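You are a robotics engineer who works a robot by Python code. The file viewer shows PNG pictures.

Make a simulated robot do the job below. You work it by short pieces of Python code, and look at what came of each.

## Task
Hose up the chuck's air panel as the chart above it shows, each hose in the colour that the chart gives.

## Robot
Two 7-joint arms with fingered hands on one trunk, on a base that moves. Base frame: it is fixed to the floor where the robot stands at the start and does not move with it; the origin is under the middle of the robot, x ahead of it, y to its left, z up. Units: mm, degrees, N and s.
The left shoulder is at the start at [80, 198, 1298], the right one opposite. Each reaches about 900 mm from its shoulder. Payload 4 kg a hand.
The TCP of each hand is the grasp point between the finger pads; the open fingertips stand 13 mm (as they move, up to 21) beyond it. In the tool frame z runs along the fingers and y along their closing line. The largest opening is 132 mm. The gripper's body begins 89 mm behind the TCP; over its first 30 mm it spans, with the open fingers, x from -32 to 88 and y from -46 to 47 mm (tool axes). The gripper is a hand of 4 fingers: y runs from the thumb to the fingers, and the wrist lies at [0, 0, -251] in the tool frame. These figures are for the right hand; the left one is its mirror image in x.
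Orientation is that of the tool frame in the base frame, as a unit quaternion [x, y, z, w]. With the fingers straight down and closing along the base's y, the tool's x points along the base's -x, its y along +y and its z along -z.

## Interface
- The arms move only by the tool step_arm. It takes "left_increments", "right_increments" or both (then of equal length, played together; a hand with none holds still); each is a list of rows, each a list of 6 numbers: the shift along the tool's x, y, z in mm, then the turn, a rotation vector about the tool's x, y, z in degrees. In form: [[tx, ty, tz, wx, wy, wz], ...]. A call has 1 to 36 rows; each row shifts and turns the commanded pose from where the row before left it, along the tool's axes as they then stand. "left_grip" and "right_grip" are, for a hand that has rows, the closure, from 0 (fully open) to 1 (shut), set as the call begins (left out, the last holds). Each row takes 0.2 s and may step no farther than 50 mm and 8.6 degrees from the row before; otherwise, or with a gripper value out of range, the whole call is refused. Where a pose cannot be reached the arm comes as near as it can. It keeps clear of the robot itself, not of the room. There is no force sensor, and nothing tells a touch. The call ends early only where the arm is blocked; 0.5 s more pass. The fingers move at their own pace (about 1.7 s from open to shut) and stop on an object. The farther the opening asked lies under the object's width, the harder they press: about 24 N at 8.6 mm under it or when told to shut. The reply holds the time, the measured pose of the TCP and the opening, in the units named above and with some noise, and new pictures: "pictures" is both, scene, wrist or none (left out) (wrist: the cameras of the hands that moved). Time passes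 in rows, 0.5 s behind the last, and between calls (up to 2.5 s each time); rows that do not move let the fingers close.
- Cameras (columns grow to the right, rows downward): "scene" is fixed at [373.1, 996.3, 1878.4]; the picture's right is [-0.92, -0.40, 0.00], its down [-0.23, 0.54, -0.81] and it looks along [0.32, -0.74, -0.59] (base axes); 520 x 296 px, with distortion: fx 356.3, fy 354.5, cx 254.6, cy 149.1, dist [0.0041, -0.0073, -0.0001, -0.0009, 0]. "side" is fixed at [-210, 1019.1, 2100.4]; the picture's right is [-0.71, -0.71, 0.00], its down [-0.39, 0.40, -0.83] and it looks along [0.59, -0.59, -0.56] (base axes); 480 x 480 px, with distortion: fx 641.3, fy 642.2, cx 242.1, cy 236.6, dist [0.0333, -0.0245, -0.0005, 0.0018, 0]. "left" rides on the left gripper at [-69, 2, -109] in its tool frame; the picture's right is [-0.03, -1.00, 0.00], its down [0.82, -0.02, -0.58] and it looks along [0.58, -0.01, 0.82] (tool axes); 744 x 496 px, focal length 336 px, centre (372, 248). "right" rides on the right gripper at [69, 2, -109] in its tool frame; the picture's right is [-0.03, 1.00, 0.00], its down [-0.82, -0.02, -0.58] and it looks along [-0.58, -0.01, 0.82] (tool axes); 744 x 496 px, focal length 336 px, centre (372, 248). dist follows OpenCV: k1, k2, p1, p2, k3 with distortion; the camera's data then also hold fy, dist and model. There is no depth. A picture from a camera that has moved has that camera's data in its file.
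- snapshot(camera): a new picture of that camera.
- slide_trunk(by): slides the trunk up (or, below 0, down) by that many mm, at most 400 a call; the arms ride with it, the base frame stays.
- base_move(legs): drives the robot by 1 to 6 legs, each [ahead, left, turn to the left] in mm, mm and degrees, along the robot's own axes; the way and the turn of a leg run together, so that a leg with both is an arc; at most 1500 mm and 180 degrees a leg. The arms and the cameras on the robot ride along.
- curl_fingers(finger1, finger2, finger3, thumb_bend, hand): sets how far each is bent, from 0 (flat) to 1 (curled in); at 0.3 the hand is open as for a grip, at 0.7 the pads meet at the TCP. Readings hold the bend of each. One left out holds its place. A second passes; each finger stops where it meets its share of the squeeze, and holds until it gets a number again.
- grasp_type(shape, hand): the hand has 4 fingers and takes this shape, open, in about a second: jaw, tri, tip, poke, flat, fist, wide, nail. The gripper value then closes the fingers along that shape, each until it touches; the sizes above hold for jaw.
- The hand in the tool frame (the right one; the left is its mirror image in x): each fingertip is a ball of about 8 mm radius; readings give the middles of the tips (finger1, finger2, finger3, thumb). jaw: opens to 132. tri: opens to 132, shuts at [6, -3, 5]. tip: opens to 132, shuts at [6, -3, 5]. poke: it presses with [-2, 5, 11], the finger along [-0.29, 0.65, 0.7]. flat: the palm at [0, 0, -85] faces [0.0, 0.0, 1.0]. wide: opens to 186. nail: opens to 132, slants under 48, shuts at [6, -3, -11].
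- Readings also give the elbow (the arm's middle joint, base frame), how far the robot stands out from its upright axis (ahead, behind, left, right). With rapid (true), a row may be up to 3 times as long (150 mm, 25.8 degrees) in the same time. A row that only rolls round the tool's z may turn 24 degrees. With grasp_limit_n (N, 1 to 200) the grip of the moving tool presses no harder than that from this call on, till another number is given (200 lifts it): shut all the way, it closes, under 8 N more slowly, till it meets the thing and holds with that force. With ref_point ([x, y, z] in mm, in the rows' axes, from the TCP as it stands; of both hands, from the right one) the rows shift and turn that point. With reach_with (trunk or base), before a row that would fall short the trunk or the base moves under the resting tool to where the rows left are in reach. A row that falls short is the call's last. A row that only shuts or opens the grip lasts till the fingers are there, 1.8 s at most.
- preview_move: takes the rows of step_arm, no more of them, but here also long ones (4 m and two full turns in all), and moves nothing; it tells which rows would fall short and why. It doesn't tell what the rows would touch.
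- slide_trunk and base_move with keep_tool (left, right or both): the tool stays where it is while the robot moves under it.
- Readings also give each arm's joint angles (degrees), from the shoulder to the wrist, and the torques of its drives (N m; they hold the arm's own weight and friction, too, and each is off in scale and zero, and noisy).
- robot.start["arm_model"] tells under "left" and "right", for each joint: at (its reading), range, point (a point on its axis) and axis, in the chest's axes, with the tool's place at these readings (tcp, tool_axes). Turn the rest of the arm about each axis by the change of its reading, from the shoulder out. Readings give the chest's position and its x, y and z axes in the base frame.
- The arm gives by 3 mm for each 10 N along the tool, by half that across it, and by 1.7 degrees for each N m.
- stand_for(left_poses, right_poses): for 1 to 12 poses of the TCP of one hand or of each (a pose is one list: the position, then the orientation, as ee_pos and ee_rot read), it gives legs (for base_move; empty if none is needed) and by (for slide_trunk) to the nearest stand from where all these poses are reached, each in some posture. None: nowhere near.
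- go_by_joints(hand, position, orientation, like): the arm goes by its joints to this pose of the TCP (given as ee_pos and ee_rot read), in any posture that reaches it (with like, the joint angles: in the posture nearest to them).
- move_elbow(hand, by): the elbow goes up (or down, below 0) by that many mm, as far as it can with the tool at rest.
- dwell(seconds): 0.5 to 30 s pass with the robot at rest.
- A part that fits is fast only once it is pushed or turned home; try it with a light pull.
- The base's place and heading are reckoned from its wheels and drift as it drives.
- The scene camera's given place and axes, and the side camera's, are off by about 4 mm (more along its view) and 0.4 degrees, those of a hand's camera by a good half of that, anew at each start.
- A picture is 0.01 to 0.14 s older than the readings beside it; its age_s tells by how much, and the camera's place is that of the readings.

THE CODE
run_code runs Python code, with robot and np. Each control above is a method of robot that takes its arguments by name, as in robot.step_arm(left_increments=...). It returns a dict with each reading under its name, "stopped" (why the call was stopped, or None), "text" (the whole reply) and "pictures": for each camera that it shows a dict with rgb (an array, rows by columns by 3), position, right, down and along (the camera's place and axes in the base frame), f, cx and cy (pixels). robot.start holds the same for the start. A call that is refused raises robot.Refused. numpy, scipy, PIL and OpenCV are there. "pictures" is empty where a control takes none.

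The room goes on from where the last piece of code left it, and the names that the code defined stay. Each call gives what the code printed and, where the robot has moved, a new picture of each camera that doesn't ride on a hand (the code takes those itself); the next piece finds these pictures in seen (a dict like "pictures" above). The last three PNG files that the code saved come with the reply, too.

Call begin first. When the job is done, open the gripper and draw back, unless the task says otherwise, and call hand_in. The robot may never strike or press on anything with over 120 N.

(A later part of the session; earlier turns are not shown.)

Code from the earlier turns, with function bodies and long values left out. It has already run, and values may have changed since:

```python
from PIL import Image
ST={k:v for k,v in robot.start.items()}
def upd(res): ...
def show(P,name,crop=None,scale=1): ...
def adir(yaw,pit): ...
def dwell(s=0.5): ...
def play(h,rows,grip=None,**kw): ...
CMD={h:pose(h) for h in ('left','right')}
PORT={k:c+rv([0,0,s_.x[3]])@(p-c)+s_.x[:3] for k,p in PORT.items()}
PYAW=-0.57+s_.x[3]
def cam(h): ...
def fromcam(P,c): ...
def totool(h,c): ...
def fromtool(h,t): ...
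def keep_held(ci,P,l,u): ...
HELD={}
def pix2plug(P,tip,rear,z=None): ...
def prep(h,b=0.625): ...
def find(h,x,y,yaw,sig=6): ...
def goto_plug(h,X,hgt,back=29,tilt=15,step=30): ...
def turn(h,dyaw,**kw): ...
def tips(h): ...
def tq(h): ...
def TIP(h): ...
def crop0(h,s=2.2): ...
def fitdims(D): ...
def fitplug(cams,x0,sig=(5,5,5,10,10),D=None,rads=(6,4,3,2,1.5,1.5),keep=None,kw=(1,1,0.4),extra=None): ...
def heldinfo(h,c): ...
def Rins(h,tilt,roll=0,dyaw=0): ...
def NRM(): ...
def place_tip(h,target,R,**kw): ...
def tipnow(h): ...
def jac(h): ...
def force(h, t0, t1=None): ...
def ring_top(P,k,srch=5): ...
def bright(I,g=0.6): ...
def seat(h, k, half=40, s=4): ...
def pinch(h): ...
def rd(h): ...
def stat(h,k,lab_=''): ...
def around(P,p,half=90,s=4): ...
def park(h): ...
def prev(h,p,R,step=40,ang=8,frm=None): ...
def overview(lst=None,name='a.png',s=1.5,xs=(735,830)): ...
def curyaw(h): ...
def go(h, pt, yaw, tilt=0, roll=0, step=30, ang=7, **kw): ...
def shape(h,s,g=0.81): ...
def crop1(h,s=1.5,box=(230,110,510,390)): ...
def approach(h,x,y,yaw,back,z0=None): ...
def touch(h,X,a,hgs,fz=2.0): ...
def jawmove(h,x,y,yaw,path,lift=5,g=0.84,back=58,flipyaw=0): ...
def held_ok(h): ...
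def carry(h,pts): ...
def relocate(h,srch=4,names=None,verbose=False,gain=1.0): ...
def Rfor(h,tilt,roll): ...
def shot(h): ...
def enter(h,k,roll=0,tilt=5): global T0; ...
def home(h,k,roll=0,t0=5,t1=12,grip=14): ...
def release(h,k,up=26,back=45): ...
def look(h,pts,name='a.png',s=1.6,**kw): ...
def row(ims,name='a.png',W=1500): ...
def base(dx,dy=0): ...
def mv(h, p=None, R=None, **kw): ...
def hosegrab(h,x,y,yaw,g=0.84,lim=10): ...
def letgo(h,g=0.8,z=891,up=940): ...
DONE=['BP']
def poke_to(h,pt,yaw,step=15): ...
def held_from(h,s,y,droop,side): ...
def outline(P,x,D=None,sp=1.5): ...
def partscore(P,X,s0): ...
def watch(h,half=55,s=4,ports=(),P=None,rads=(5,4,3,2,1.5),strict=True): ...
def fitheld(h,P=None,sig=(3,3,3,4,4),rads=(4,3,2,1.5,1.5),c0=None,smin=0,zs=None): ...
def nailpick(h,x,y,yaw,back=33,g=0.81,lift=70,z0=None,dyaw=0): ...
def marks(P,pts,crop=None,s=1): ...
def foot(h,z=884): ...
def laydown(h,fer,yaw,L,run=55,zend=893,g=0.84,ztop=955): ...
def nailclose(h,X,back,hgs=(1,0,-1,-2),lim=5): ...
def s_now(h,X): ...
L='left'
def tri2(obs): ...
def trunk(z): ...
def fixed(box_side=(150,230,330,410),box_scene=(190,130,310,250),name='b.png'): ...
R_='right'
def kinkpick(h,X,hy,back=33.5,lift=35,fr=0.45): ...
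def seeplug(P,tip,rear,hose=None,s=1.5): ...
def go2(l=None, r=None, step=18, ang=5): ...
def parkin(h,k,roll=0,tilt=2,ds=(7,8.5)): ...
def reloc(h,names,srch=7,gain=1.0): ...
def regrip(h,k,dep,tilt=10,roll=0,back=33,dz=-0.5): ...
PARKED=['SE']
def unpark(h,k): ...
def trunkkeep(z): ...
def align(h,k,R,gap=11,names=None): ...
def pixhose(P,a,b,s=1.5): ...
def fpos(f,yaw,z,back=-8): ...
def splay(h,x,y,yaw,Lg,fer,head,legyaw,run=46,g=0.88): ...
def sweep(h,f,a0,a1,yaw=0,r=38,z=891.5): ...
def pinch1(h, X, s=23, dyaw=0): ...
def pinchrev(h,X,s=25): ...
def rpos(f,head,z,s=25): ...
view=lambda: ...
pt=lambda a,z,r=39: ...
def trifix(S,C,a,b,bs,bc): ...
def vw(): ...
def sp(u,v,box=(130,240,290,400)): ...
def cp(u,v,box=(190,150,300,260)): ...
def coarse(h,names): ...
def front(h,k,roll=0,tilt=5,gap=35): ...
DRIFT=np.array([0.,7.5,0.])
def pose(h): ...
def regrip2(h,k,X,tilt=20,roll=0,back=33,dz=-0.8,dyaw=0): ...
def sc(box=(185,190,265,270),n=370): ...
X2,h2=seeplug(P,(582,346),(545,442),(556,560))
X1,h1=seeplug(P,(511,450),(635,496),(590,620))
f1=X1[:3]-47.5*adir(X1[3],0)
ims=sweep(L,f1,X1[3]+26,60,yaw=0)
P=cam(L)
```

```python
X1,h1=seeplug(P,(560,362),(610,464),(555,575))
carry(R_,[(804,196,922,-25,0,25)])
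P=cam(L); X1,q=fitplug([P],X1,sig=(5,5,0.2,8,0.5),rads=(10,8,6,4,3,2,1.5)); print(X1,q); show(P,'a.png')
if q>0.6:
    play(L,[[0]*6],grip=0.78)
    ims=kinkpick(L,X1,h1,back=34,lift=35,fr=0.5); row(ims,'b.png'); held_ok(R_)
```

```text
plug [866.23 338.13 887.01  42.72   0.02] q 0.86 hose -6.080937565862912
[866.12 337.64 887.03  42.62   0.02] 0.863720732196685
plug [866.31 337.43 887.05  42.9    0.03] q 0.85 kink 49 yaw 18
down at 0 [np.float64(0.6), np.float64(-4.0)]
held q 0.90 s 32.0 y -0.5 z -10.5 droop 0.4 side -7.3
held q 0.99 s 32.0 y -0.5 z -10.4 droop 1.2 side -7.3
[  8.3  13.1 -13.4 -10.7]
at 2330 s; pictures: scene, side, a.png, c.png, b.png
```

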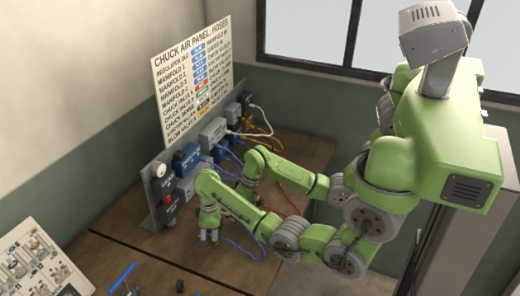

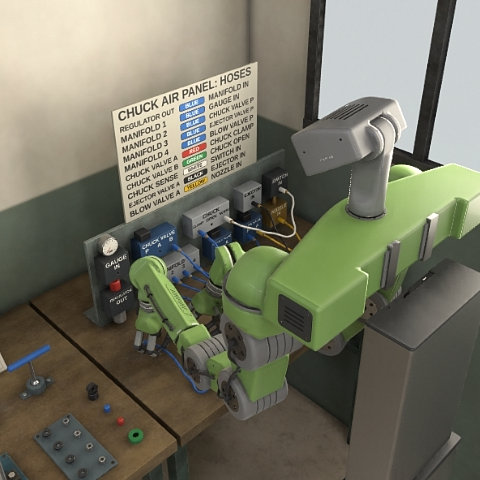

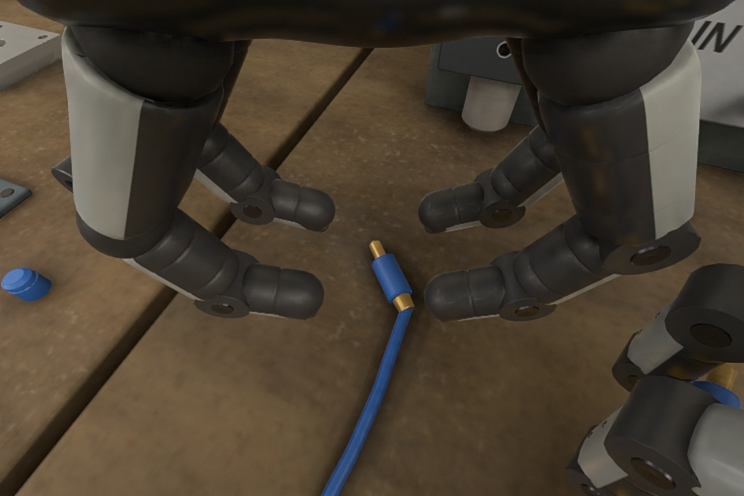

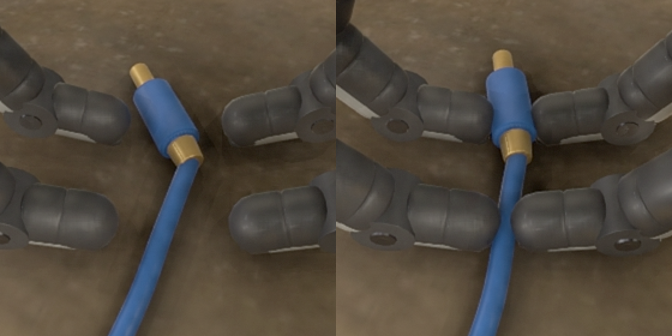

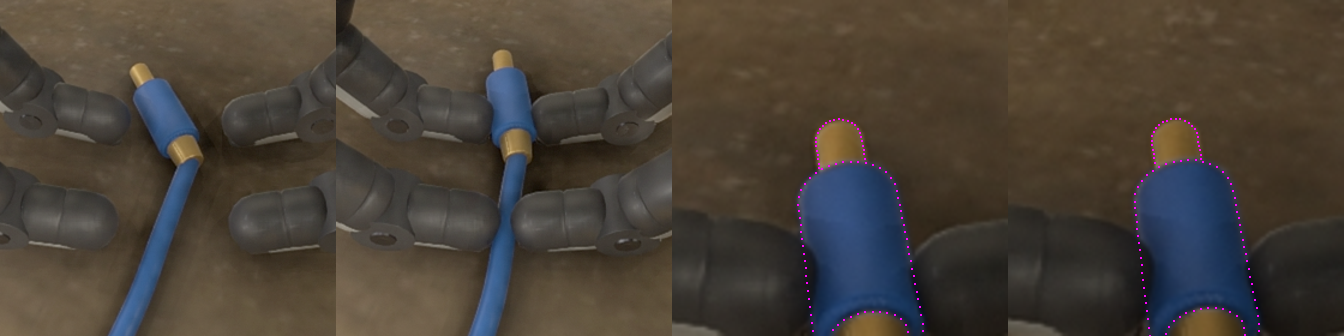

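```python
go2(l=(835,370,975,10,0,-10),r=(808,215,965,-15,0,10)); held_ok(L); held_ok(R_)
go2(l=(820,385,1000,5,0,-18),r=(815,215,975,-3,3,-8)); held_ok(L); held_ok(R_)
base(48,10); held_ok(L); held_ok(R_); print(pinch(L),pinch(R_))
go2(l=(870,400,1000,5,0,-22),r=(895,208,968,0,5,-20)); held_ok(L); held_ok(R_)
watch(R_); dr=heldinfo(R_,HELD[R_])[3]; tl=float(np.clip(dr+3.5,3,20))
im=front(R_,'MI',-20,tl)
row([im,crop1(R_,1.2),watch(L,56,3)],'c.png'); print(tl)
```

```text
base [313.5, 233.5, 0.1] chest [316.7, 235.0, 1371.7]
[870.41 394.76 999.75] [863.87 224.51 974.57]
held q 0.88 s 35.1 y -0.1 z -10.5 droop 1.1 side 2.2
coarse (1, 0)
ports 1 shift [-0.05 -1.11  0.43]
held q 0.88 s 35.2 y -0.1 z -10.0 droop -0.3 side 2.2
align MI [([0.2, 0.9, -0.1], 1), ([0.1, 0.1, 0.2], 1), ([-0.0, -0.0, -0.1], 1)]
held q 0.88 s 35.5 y -0.1 z -9.8 droop 0.8 side 2.2
tip moved in hand [-0.28  0.01  0.85]
held q 0.97 s 31.8 y -0.7 z -10.3 droop 12.3 side -2.3
4.6005344818934955
at 2340 s; pictures: scene, side, c.png
```

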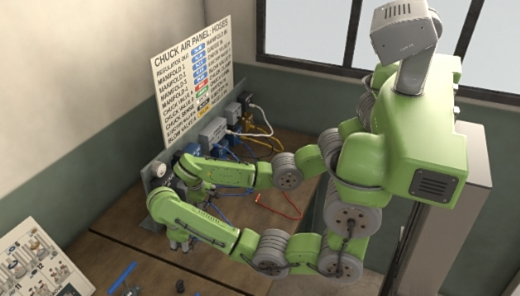

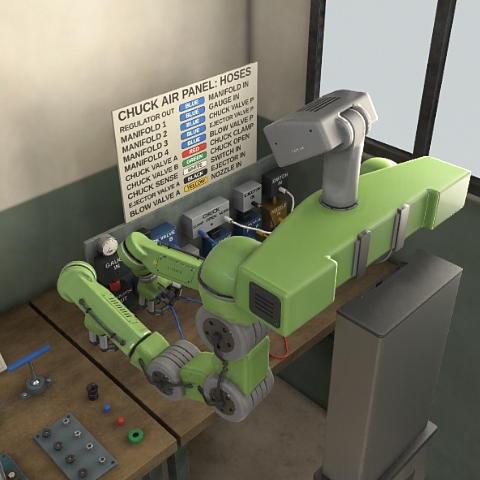

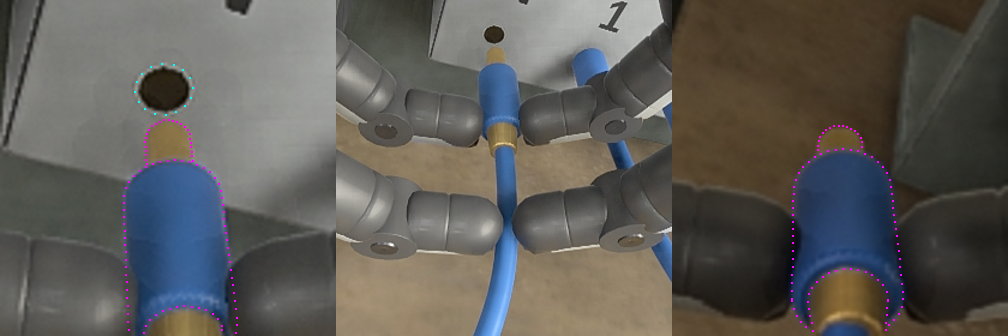

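```python
ims=enter(R_,'MI',-20,tl); row(ims,'c.png')
```

```text
cmd 2 depth 0.5 F [ 2.23  0.72 -1.06]
cmd 5 depth 2.6 F [ 5.25  0.72 -1.06]
at 2342 s; pictures: scene, side, c.png
```

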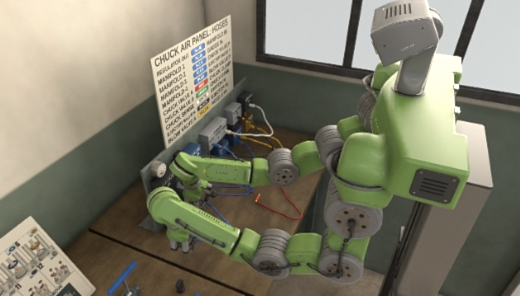

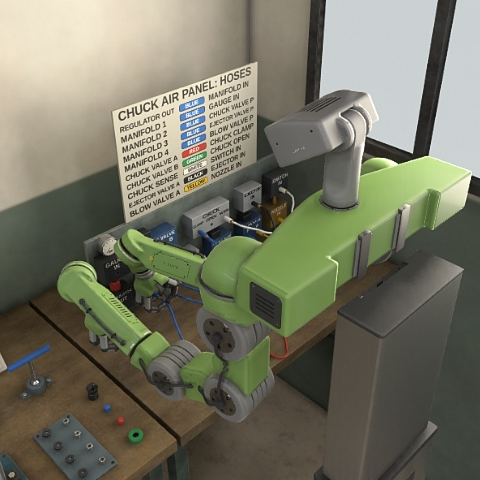

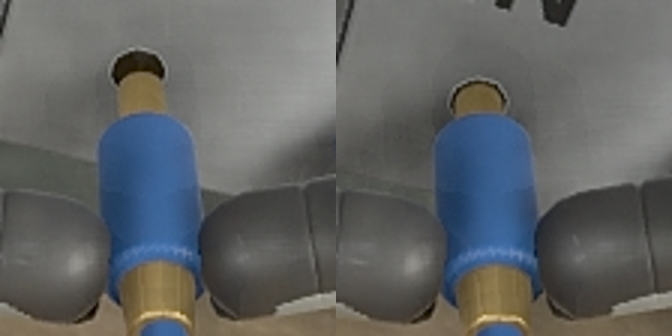

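```python
ims=home(R_,'MI',-20,tl,11); row(ims,'c.png')
```

```text
push ['7:4.9/5N', '9:6.2/4N', '11:6.9/8N', '13:7.5/12N', '15:9.3/15N', '17:8.7/19N', '19:12.0/15N', '21:12.3/19N', '23:14.2/22N', '25:15.5/26N']
pull ['15:13.9/2N', '11:12.7/-5N', '13.5:12.6/-1N']
at 2351 s; pictures: scene, side, c.png
```

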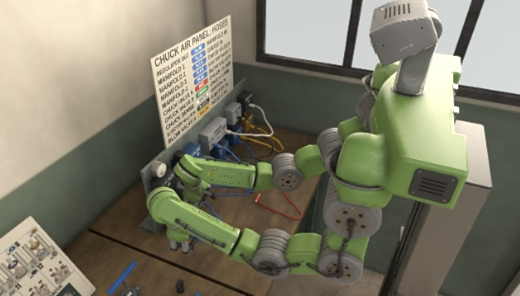

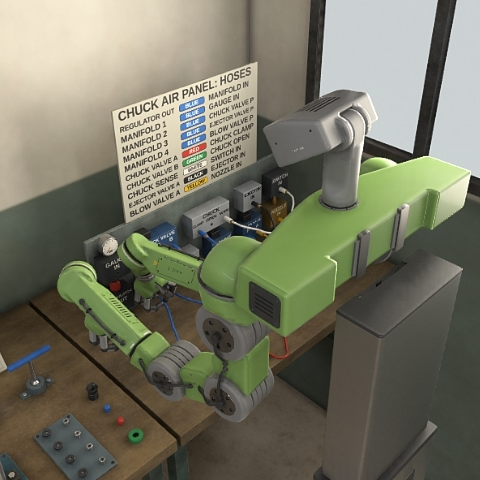

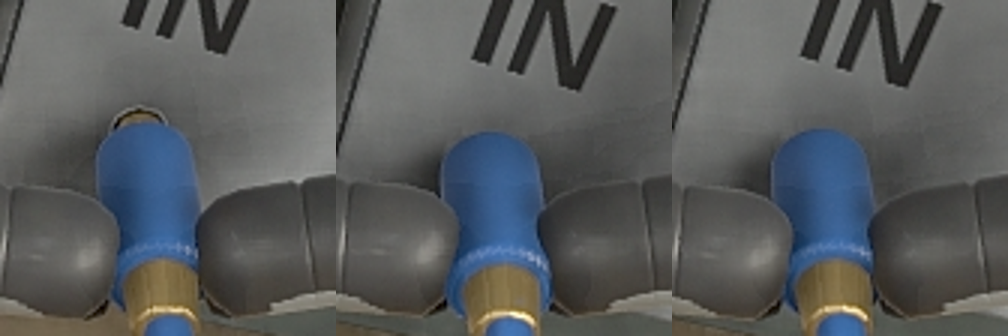

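```python
P,im=release(R_,'MI'); row([im,Image.fromarray(P['rgb'])],'a.png')
go(R_,[885,240,1080],0,8,-12,step=15); go(R_,[880,215,1125],0,8,0,step=15); go(R_,[875,110,1135],0,8,8,step=20)
carry(L,[(885,320,985,0,10,-14)])
watch(L); dr=heldinfo(L,HELD[L])[3]; tl=float(np.clip(dr+2,5,22))
im=front(L,'RG',-10,tl)
row([im,crop1(L,1.2)],'c.png'); print(tl)
```

```text
MI seated depth 12.4 q 0.76 ports 0
held q 0.98 s 31.9 y -0.7 z -10.0 droop 14.7 side -0.9
coarse (1, 0)
ports 1 shift [-0.45 -1.7  -0.55]
held q 0.98 s 32.0 y -0.8 z -10.0 droop 13.7 side -0.8
align RG [([0.2, 0.0, 0.5], 1), ([0.3, -0.2, 0.6], 1), ([-0.0, 0.7, -0.2], 1)]
held q 1.00 s 31.9 y -0.8 z -10.1 droop 13.1 side -1.1
tip moved in hand [ 0.03 -0.14 -0.42]
16.68799239649804
at 2365 s; pictures: scene, side, a.png, c.png
```

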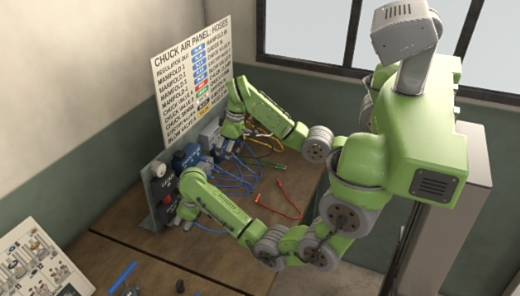

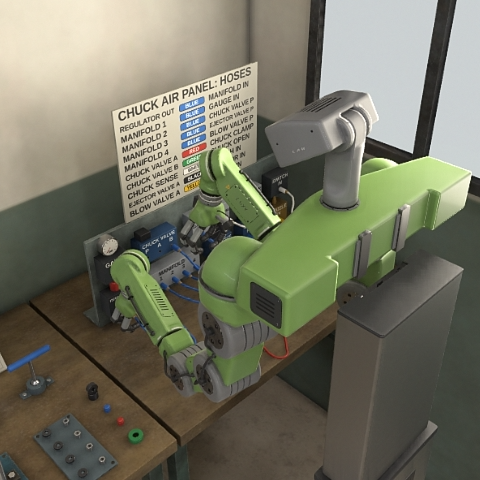

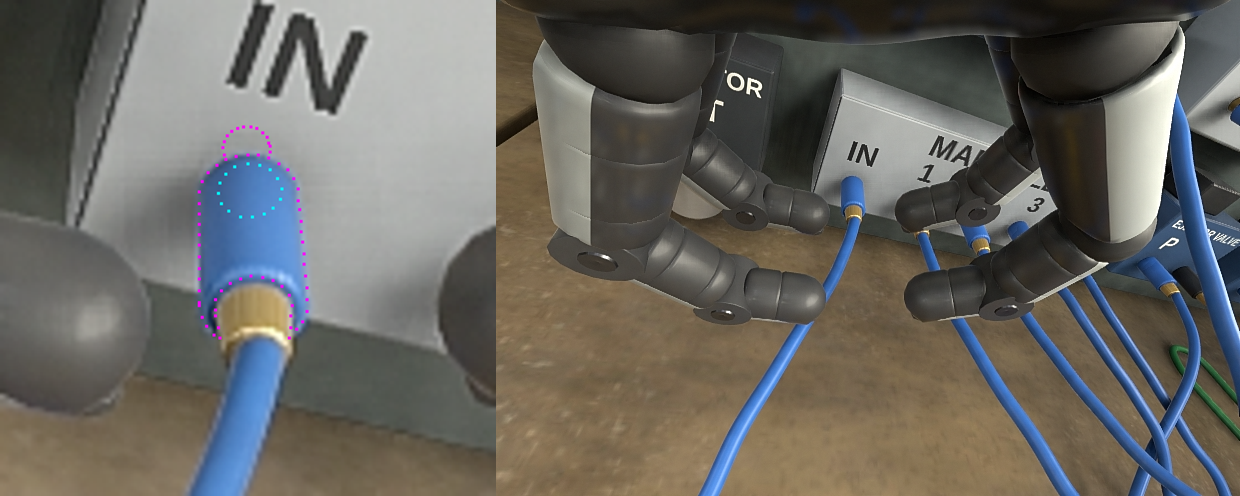

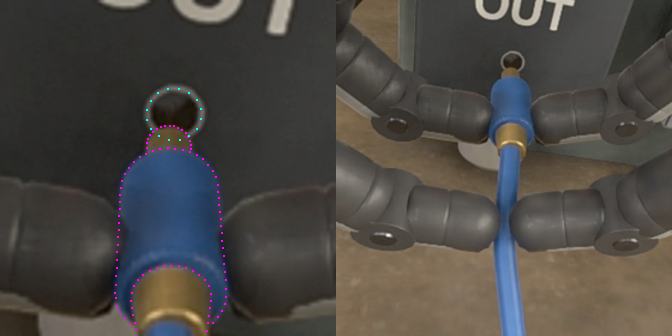

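```python
tl=14.5; free=[n for n in PORT if n not in DONE and n not in PARKED]
P=align(L,'RG',Rfor(L,tl,-10),names=free); watch(L,P=P)
ims=enter(L,'RG',-10,tl); row(ims,'c.png')
```

```text
align RG [([0.6, 0.7, 0.8], 1), ([0.6, -0.4, 1.0], 1), ([0.0, -0.1, 0.1], 1)]
held q 1.00 s 31.8 y -0.7 z -10.2 droop 13.3 side -1.1
cmd 2 depth 0.2 F [-0.36  0.39  0.88]
cmd 5 depth 2.3 F [1.58 0.04 1.  ]
at 2369 s; pictures: scene, side, c.png
```

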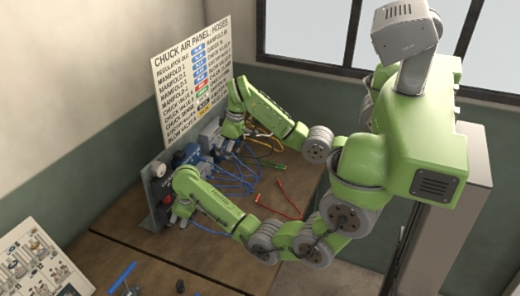

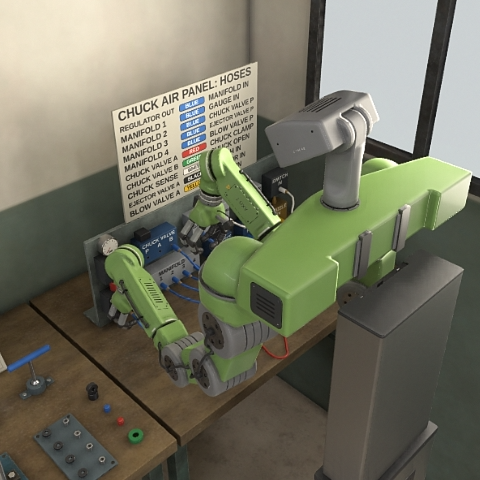

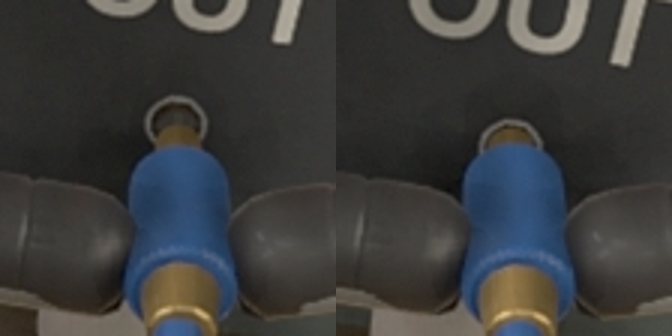

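```python
ims=home(L,'RG',-10,tl,15); row(ims,'c.png')
```

```text
push ['7:3.3/3N', '9:6.0/2N', '11:7.6/4N', '13:8.3/5N', '15:9.0/7N', '17:11.7/6N', '19:14.2/7N', '21:14.7/7N', '23:15.1/9N', '25:18.0/10N']
pull ['15:15.7/-2N', '11:14.2/-6N', '13.5:14.0/-3N']
at 2377 s; pictures: scene, side, c.png
```

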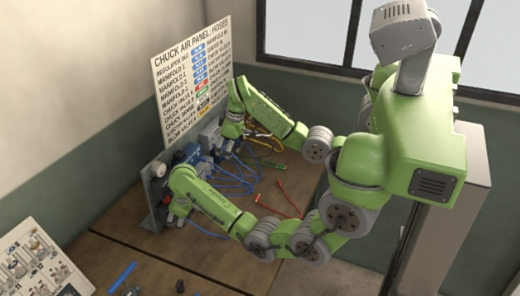

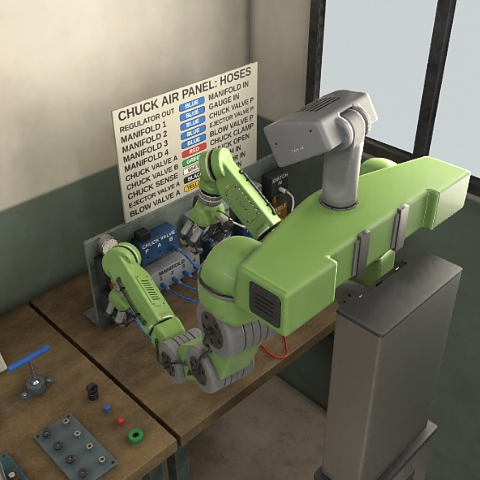

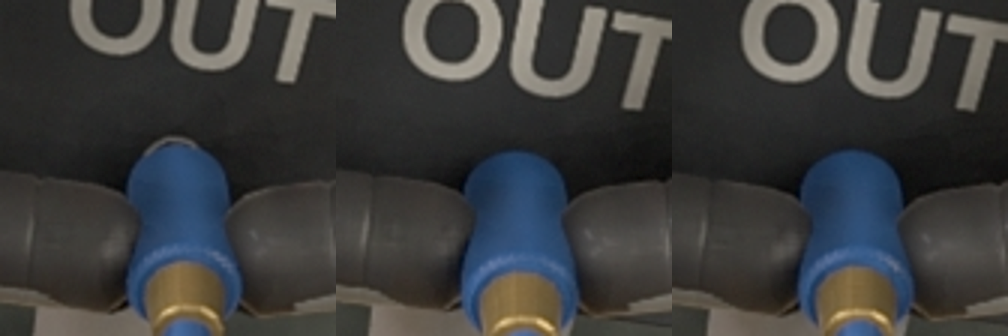

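```python
P,im=release(L,'RG'); row([im,Image.fromarray(P['rgb'])],'a.png')
go(L,[885,310,1080],0,10,-5,step=20); trunkkeep(1410); go(L,[880,290,1135],0,10,0,step=20)
base(0,-70)
go(R_,[875,-50,1140],0,8,10,step=20)
go(L,[890,125,1125],0,14,0,step=20)
free=[n for n in PORT if n not in DONE and n not in PARKED]; coarse(L,free); P=reloc(L,free)
X,q=fitplug([P],np.r_[PORT['CB']+7*NRM(),PYAW,0],sig=(3,.3,.15,2,2),keep=lambda ci,P,l,u:l[:,0]<-9); print(X-np.r_[PORT['CB'],0,0],q, CMD[L][0]-pose(L)[0]); show(P,'c.png')
```

```text
RG seated depth 14.5 q 0.64 ports 0
left [ 1.7  1.2 -0.5]
right [-0.3  0.9 -0.1]
chest [313.9, 232.1, 1382.2] None
base [310.4, 160.1, 0.4] chest [313.8, 157.3, 1405.7]
right at [ 859.3  -42.7 1130.1] err [0.66 5.06 2.81] [-0.08  0.1  -0.45] w 25.1 q [  6.  -4.  78.  50. 119. 163.  19.]
coarse (0, 0)
ports 0 shift [0. 0. 0.]
[ 5.83  0.06 -0.01 -1.85  0.8 ] 0.7366821559737711 [ 0.4  -1.68 -1.71]
at 2390 s; pictures: scene, side, a.png, c.png
```

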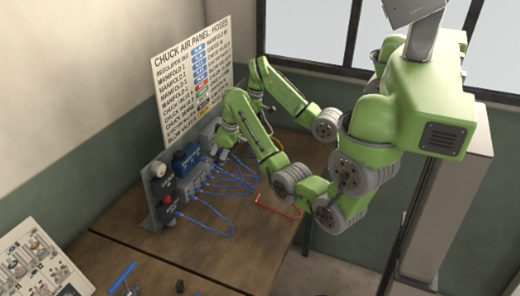

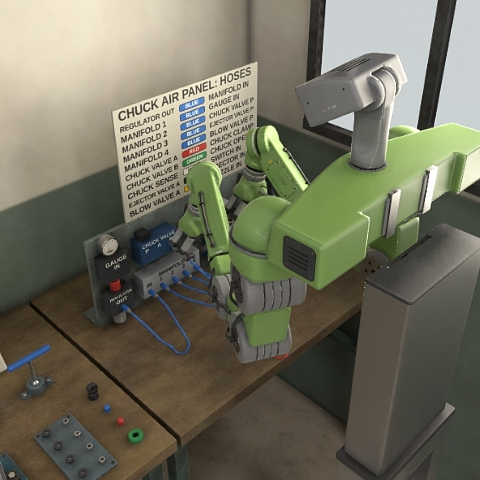

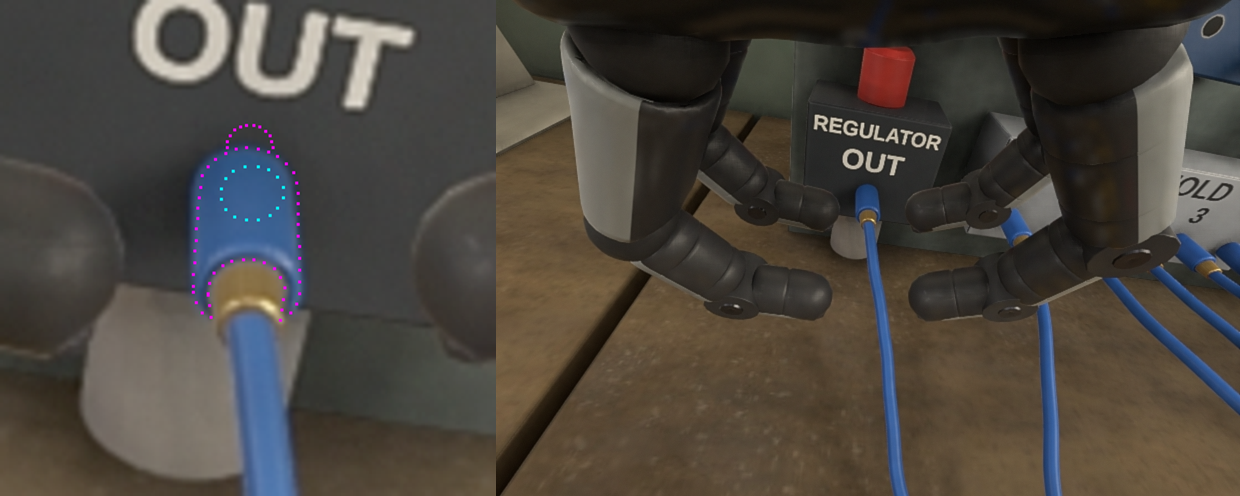

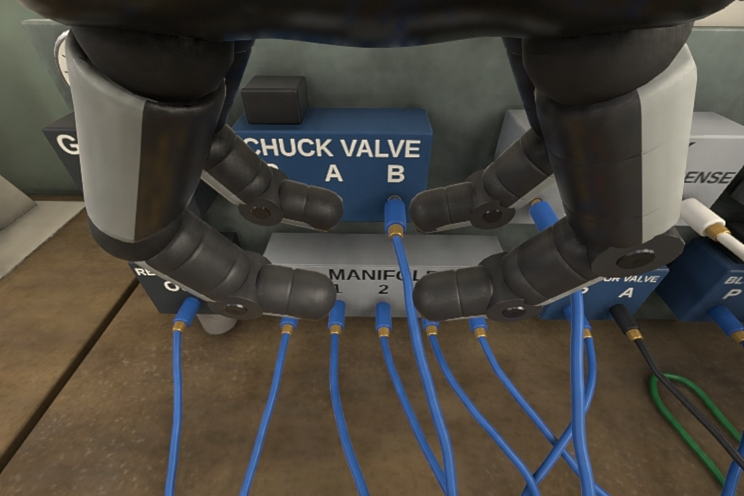

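```python
X=np.r_[PORT['CB']+6.5*NRM(),PYAW,0.5]
ims=regrip2(L,'CB',X,tilt=16,back=34,dz=-0.5); ims.append(watch(L,56,3,rads=(6,4,3,2,1.5),strict=False)); row(ims,'c.png')
```

```text
coarse (2, 0)
ports 2 shift [ 1.74  1.34 -1.62]
ports 2 shift [-1.83 -0.23  0.37]
ports 2 shift [-0.67 -0.69 -0.11]
[  5.7  11.5 -12.7 -10.1]
held q 0.82 s 33.8 y -1.0 z -10.6 droop 14.8 side 0.9
at 2397 s; pictures: scene, side, c.png
```

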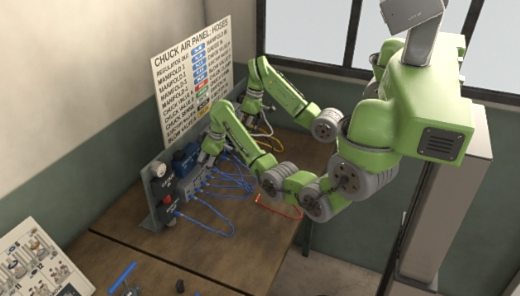

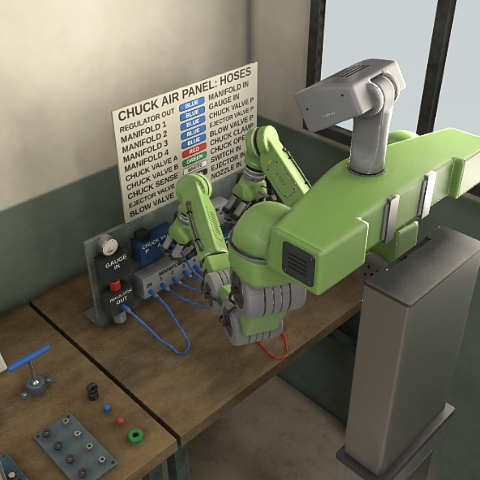

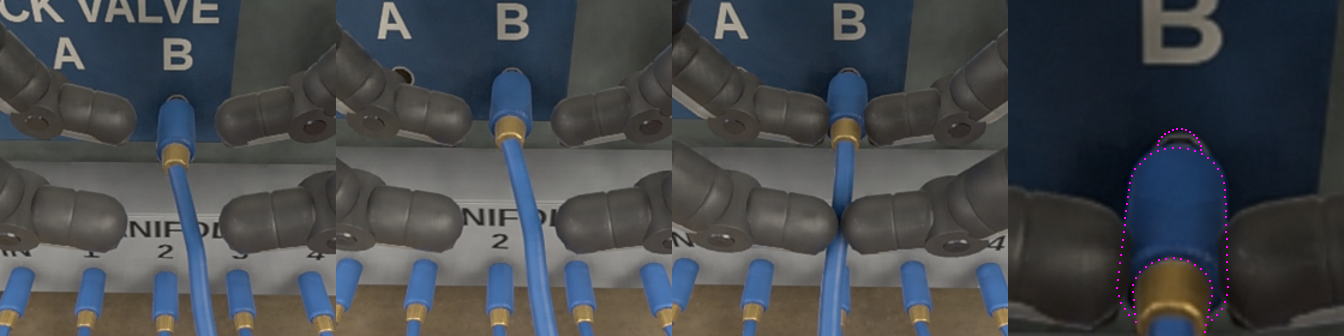

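```python
play(L,[[0]*6],grip=0.815,grasp_limit_n=20); R=CMD[L][1]; mv(L,CMD[L][0]+3.5*NRM(),step=3,tol=9); a=crop1(L,1.2)
play(L,[[0]*6],grip=1.0,grasp_limit_n=7); dwell(1.5); print(tips(L)[:,1]); HELD[L]=held_from(L,32,0,15,0)
row([a,crop1(L,1.2),watch(L,56,3,rads=(6,4,3,2,1.5),strict=False)],'c.png')
```

```text
[  7.5  12.2 -12.8  -9. ]
held q 0.83 s 30.8 y -0.8 z -9.1 droop 14.4 side 0.7
at 2403 s; pictures: scene, side, c.png
```

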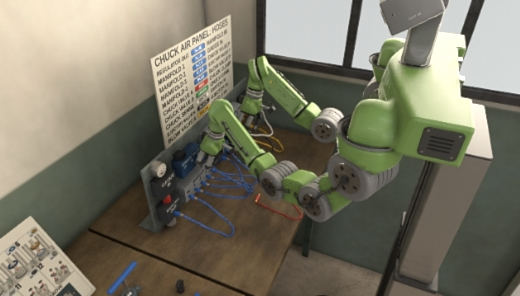

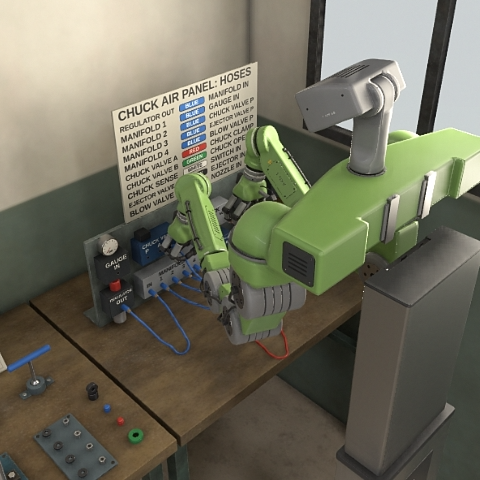

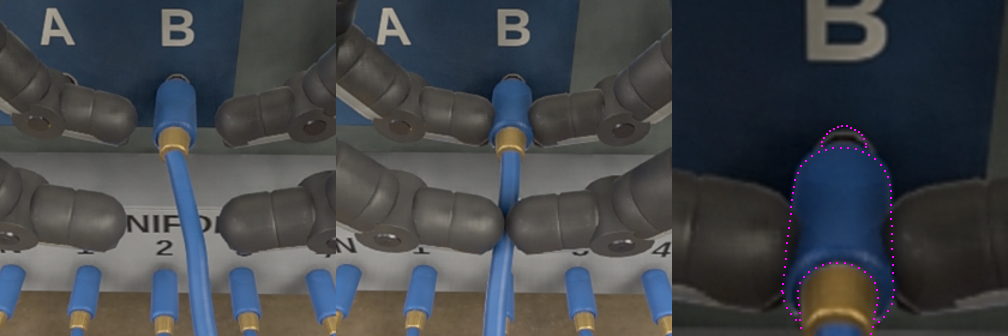

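```python
play(L,[[0]*6],grip=1.0,grasp_limit_n=9)
im=unpark(L,'CB'); print(tips(L)[:,1],PARKED); row([im,crop1(L,1.2)],'c.png')
```

```text
[-2.16  0.04  0.21]
[-0.37  0.38  0.96]
[0.3  0.19 0.43]
held q 1.00 s 31.7 y -0.6 z -9.0 droop 12.8 side -0.1
[  7.5  12.2 -12.   -9. ] ['CL']
at 2407 s; pictures: scene, side, c.png
```

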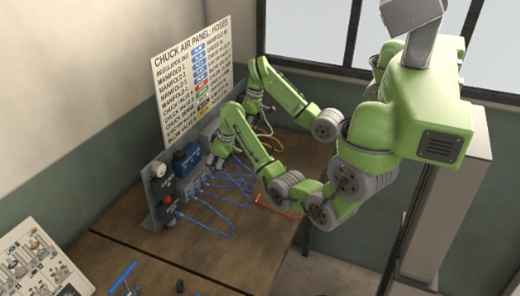

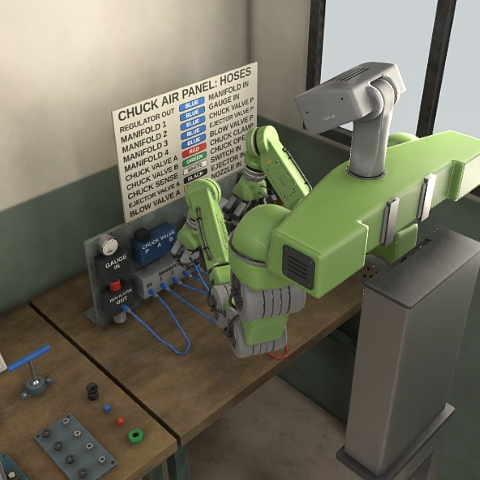

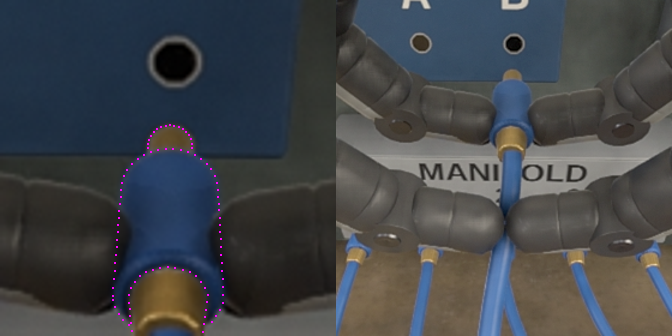

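```python
carry(L,[(905,200,1075,0,14,0),(905,290,1072,0,14,0)])
watch(L); dr=heldinfo(L,HELD[L])[3]; tl=float(np.clip(dr+1.5,11,22))
im=front(L,'GA',0,tl)
row([im,crop1(L,1.2)],'c.png'); print(tl)
```

```text
left at [ 886.5  291.6 1058.1] err [-3.57  1.6   0.64] [0.19 0.11 0.37] w 3.2 q [ -8.   5.  49.  73. 118. 148.  37.]
held q 0.98 s 31.1 y -0.6 z -9.4 droop 12.6 side -0.2
coarse (2, 0)
ports 2 shift [ 2.22 -1.22 -0.02]
held q 0.99 s 30.8 y -0.6 z -9.6 droop 12.8 side -0.2
align GA [([-0.4, -0.2, 1.0], 2), ([0.4, -0.1, -0.2], 2), ([0.2, 0.2, 0.6], 2)]
held q 1.00 s 31.0 y -0.6 z -9.4 droop 12.6 side -0.3
tip moved in hand [ 0.19 -0.03  0.13]
14.085995831463329
at 2414 s; pictures: scene, side, c.png
```

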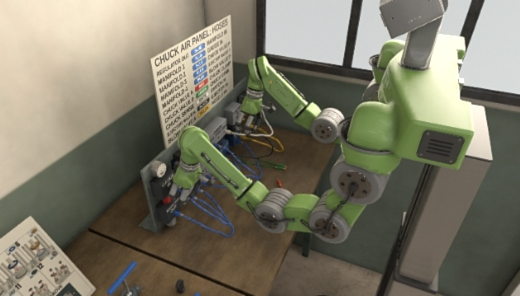

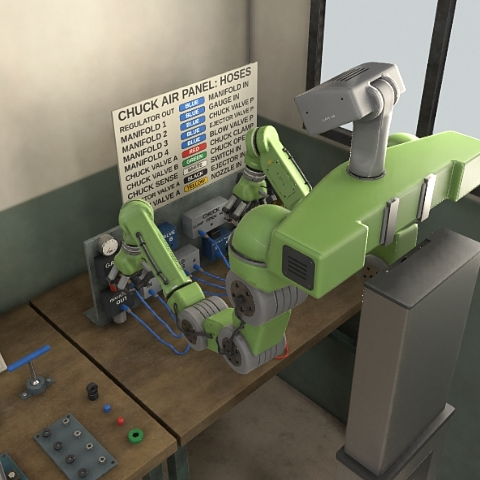

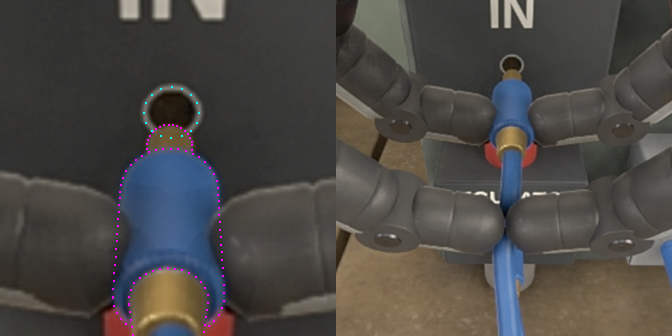

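```python
ims=enter(L,'GA',0,tl); row(ims,'c.png')
```

```text
cmd 2 depth -1.4 F [ 1.13 -0.22  0.23]
cmd 5 depth -0.2 F [ 1.77 -0.1   1.5 ]
at 2417 s; pictures: scene, side, c.png
```

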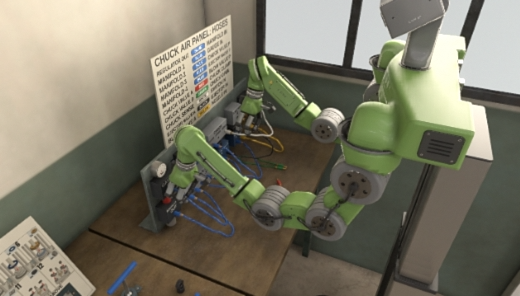

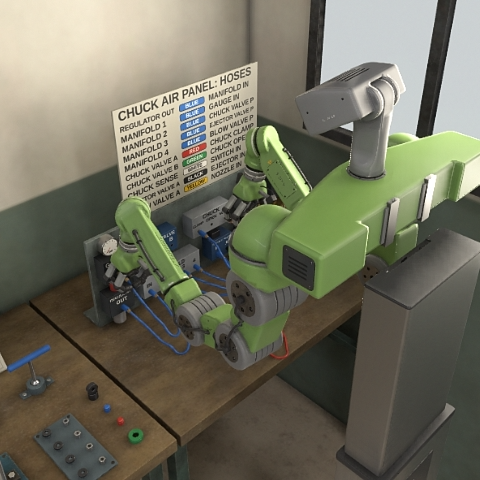

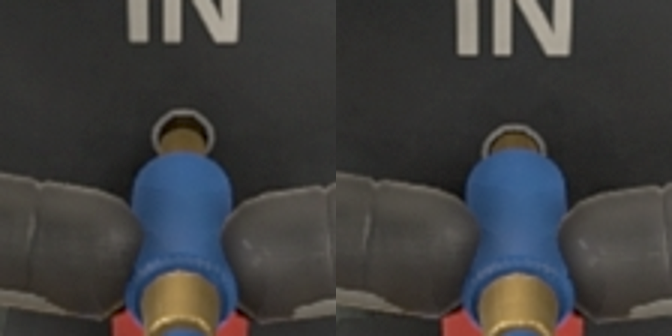

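```python
DRIFT[0]=-2.5
ims=home(L,'GA',0,tl,14); row(ims,'c.png')
```

```text
push ['7:5.4/1N', '9:6.9/3N', '11:7.4/5N', '13:8.5/7N', '15:10.8/7N', '17:13.6/5N', '19:13.9/7N', '21:15.0/10N', '23:15.3/11N']
pull ['15:16.2/1N', '11:13.8/-6N', '13.5:13.8/-3N']
at 2424 s; pictures: scene, side, c.png
```

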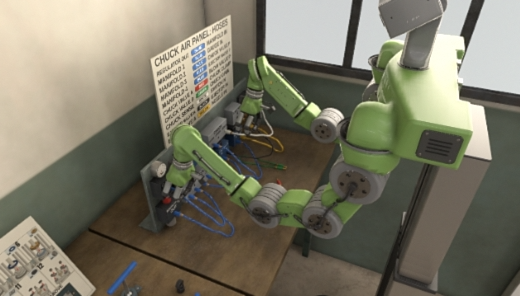

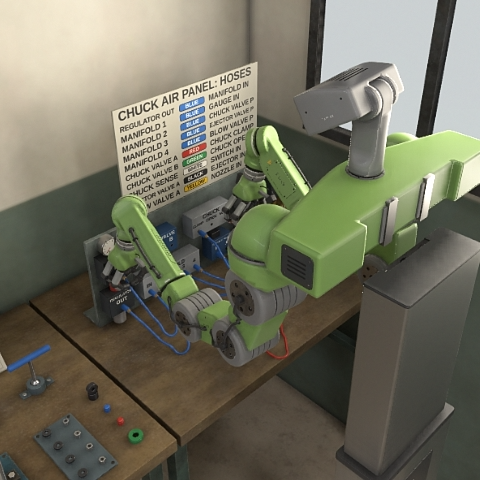

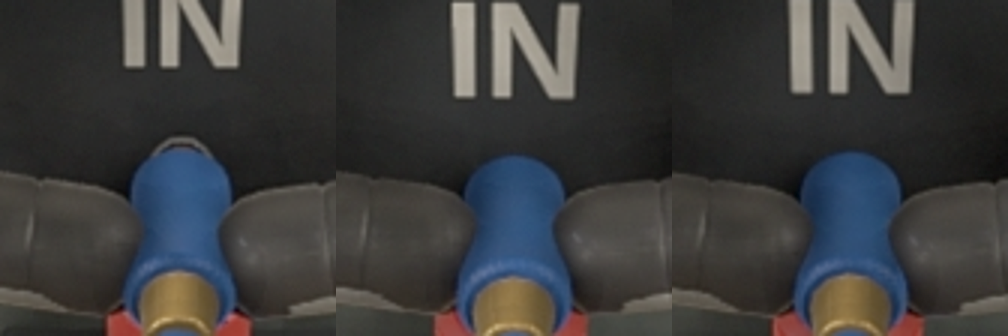

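```python
P,im=release(L,'GA'); row([im,Image.fromarray(P['rgb'])],'a.png')
go(L,[880,310,1135],0,10,0,step=20); go(L,[870,400,1135],0,8,-10,step=25)
go(R_,[890,11,1115],0,12,0,step=20)
free=[n for n in PORT if n not in DONE and n not in PARKED]; coarse(R_,free); P=reloc(R_,free)
X,q=fitplug([P],np.r_[PORT['CL']+6*NRM(),PYAW,0],sig=(3,.3,.15,2,2),keep=lambda ci,P,l,u:l[:,0]<-9); print(X-np.r_[PORT['CL'],0,0],q, CMD[R_][0]-pose(R_)[0]); show(P,'c.png')
```

```text
GA seated depth 12.0 q 0.80 ports 1
right at [ 876.6   13.7 1099.9] err [ 2.02  2.7  -1.09] [-0.11 -0.29 -0.01] w 25.1 q [ -7.  -1.  64.  63. 115. 151.  34.]
coarse (1, 0)
ports 1 shift [-0.4   0.09 -0.61]
[ 5.66 -0.05 -0.   -0.31  0.59] 0.7240705828775059 [-1.89 -1.78  0.08]
at 2432 s; pictures: scene, side, a.png, c.png
```

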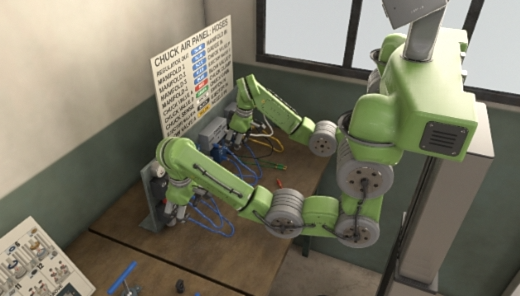

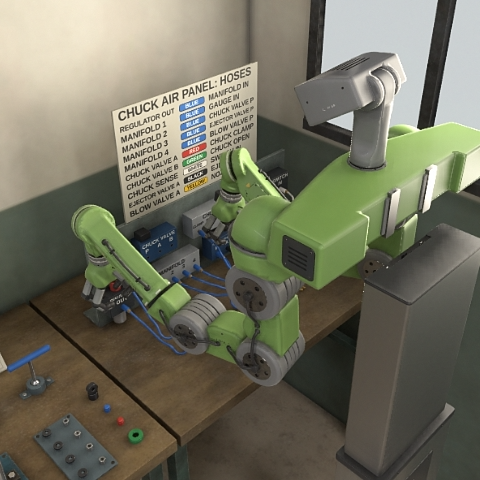

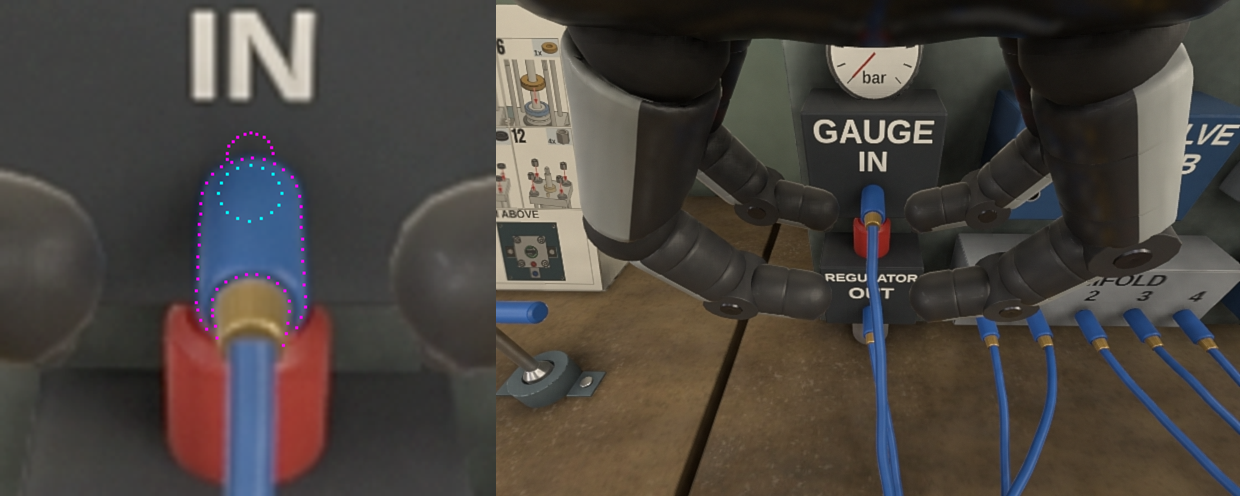

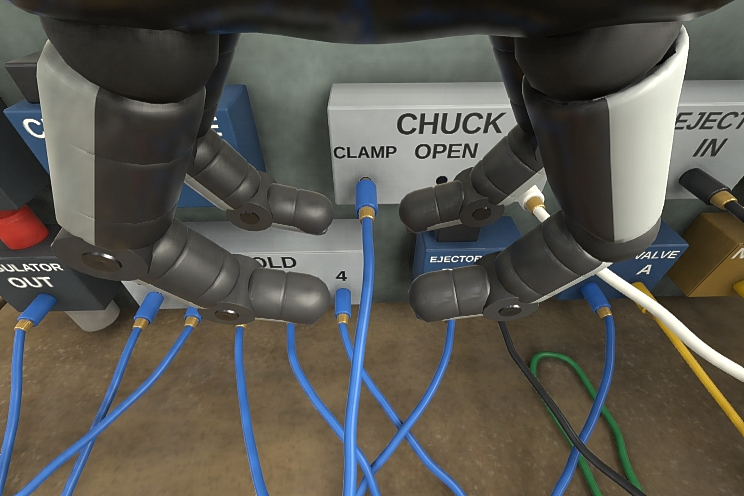

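```python
X=np.r_[PORT['CL']+6.2*NRM(),PYAW,0.6]
ims=regrip2(R_,'CL',X,tilt=13,back=32.5,dz=-0.7); ims.append(watch(R_,56,3,rads=(6,4,3,2,1.5),strict=False)); row(ims,'c.png')
```

```text
coarse (1, 0)
ports 1 shift [ 0.59 -1.25  0.18]
ports 1 shift [ 0.28 -0.32 -0.07]
ports 1 shift [-0.41  0.28 -0.2 ]
[  8.1  11.2 -13.9 -10.6]
held q 0.80 s 33.0 y -1.0 z -10.0 droop 12.8 side -0.9
at 2438 s; pictures: scene, side, c.png
```

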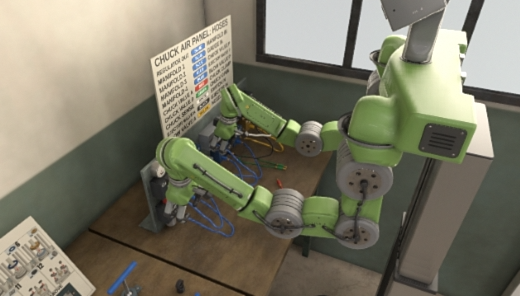

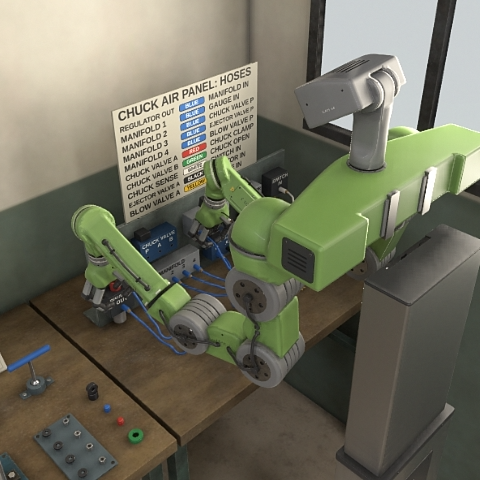

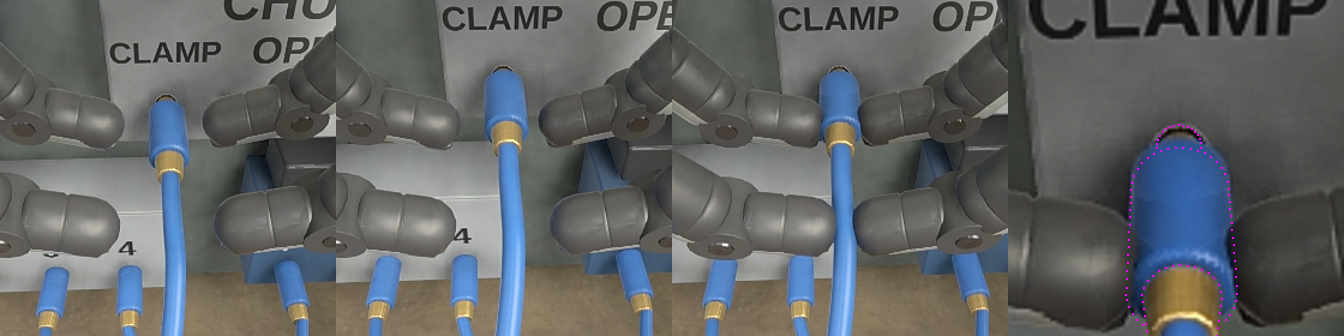

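```python
play(R_,[[0]*6],grip=1.0,grasp_limit_n=9)
im0=unpark(R_,'CL'); print(tips(R_)[:,1],PARKED)
carry(R_,[(905,110,1078,0,13,2),(905,190,1073,0,13,5)])
watch(R_); dr=heldinfo(R_,HELD[R_])[3]; tl=float(np.clip(dr+1.5,3,22))
im=front(R_,'CP',5,tl)
row([im0,im,crop1(R_,1.2)],'c.png'); print(tl)
```

```text
[-5.27 -0.09 -0.19]
[ 1.5   0.15 -1.59]
[-1.54 -0.52 -0.42]
held q 0.94 s 33.6 y -0.8 z -10.2 droop 7.8 side -0.7
[  8.1  11.2 -13.5 -10.6] []
right at [ 891.3  114.4 1063.3] err [ 1.48  3.9  -0.43] [-0.03 -0.21 -0.12] w 5.5 q [-18.  10.  45.  70. 119. 145.  50.]
held q 0.94 s 33.9 y -0.8 z -10.0 droop 7.0 side -1.0
coarse (2, 0)
ports 2 shift [ 0.16  0.12 -0.58]
held q 0.89 s 33.9 y -0.8 z -9.9 droop 6.7 side -1.1
align CP [([1.6, 0.1, -0.2], 2), ([0.7, -0.1, -1.4], 2), ([0.4, 0.4, 0.2], 2)]
held q 0.90 s 33.7 y -0.8 z -10.0 droop 6.5 side -1.0
tip moved in hand [ 0.12 -0.01 -0.17]
8.464436853336647
at 2449 s; pictures: scene, side, c.png
```

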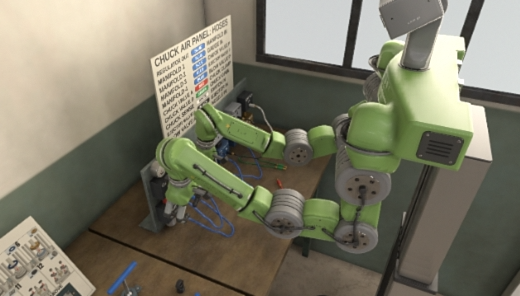

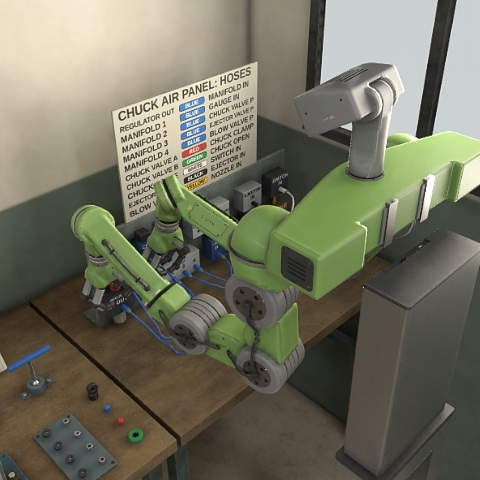

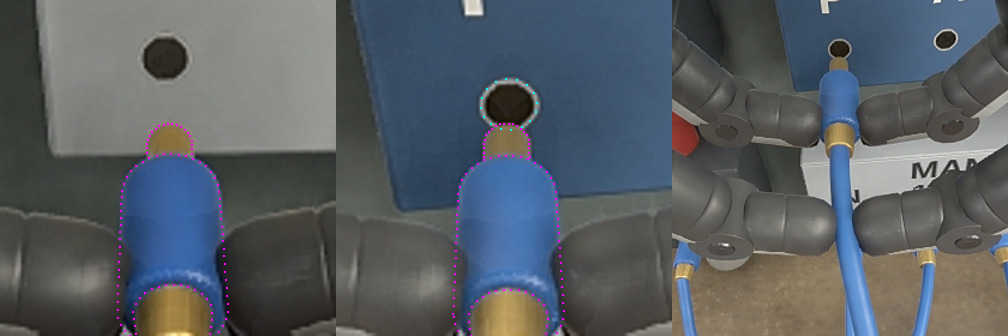

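```python
ims=enter(R_,'CP',5,tl); row(ims,'c.png')
```

```text
cmd 2 depth 2.0 F [ 0.12 -0.68  0.53]
cmd 5 depth 5.0 F [4.68 0.26 0.  ]
at 2451 s; pictures: scene, side, c.png
```

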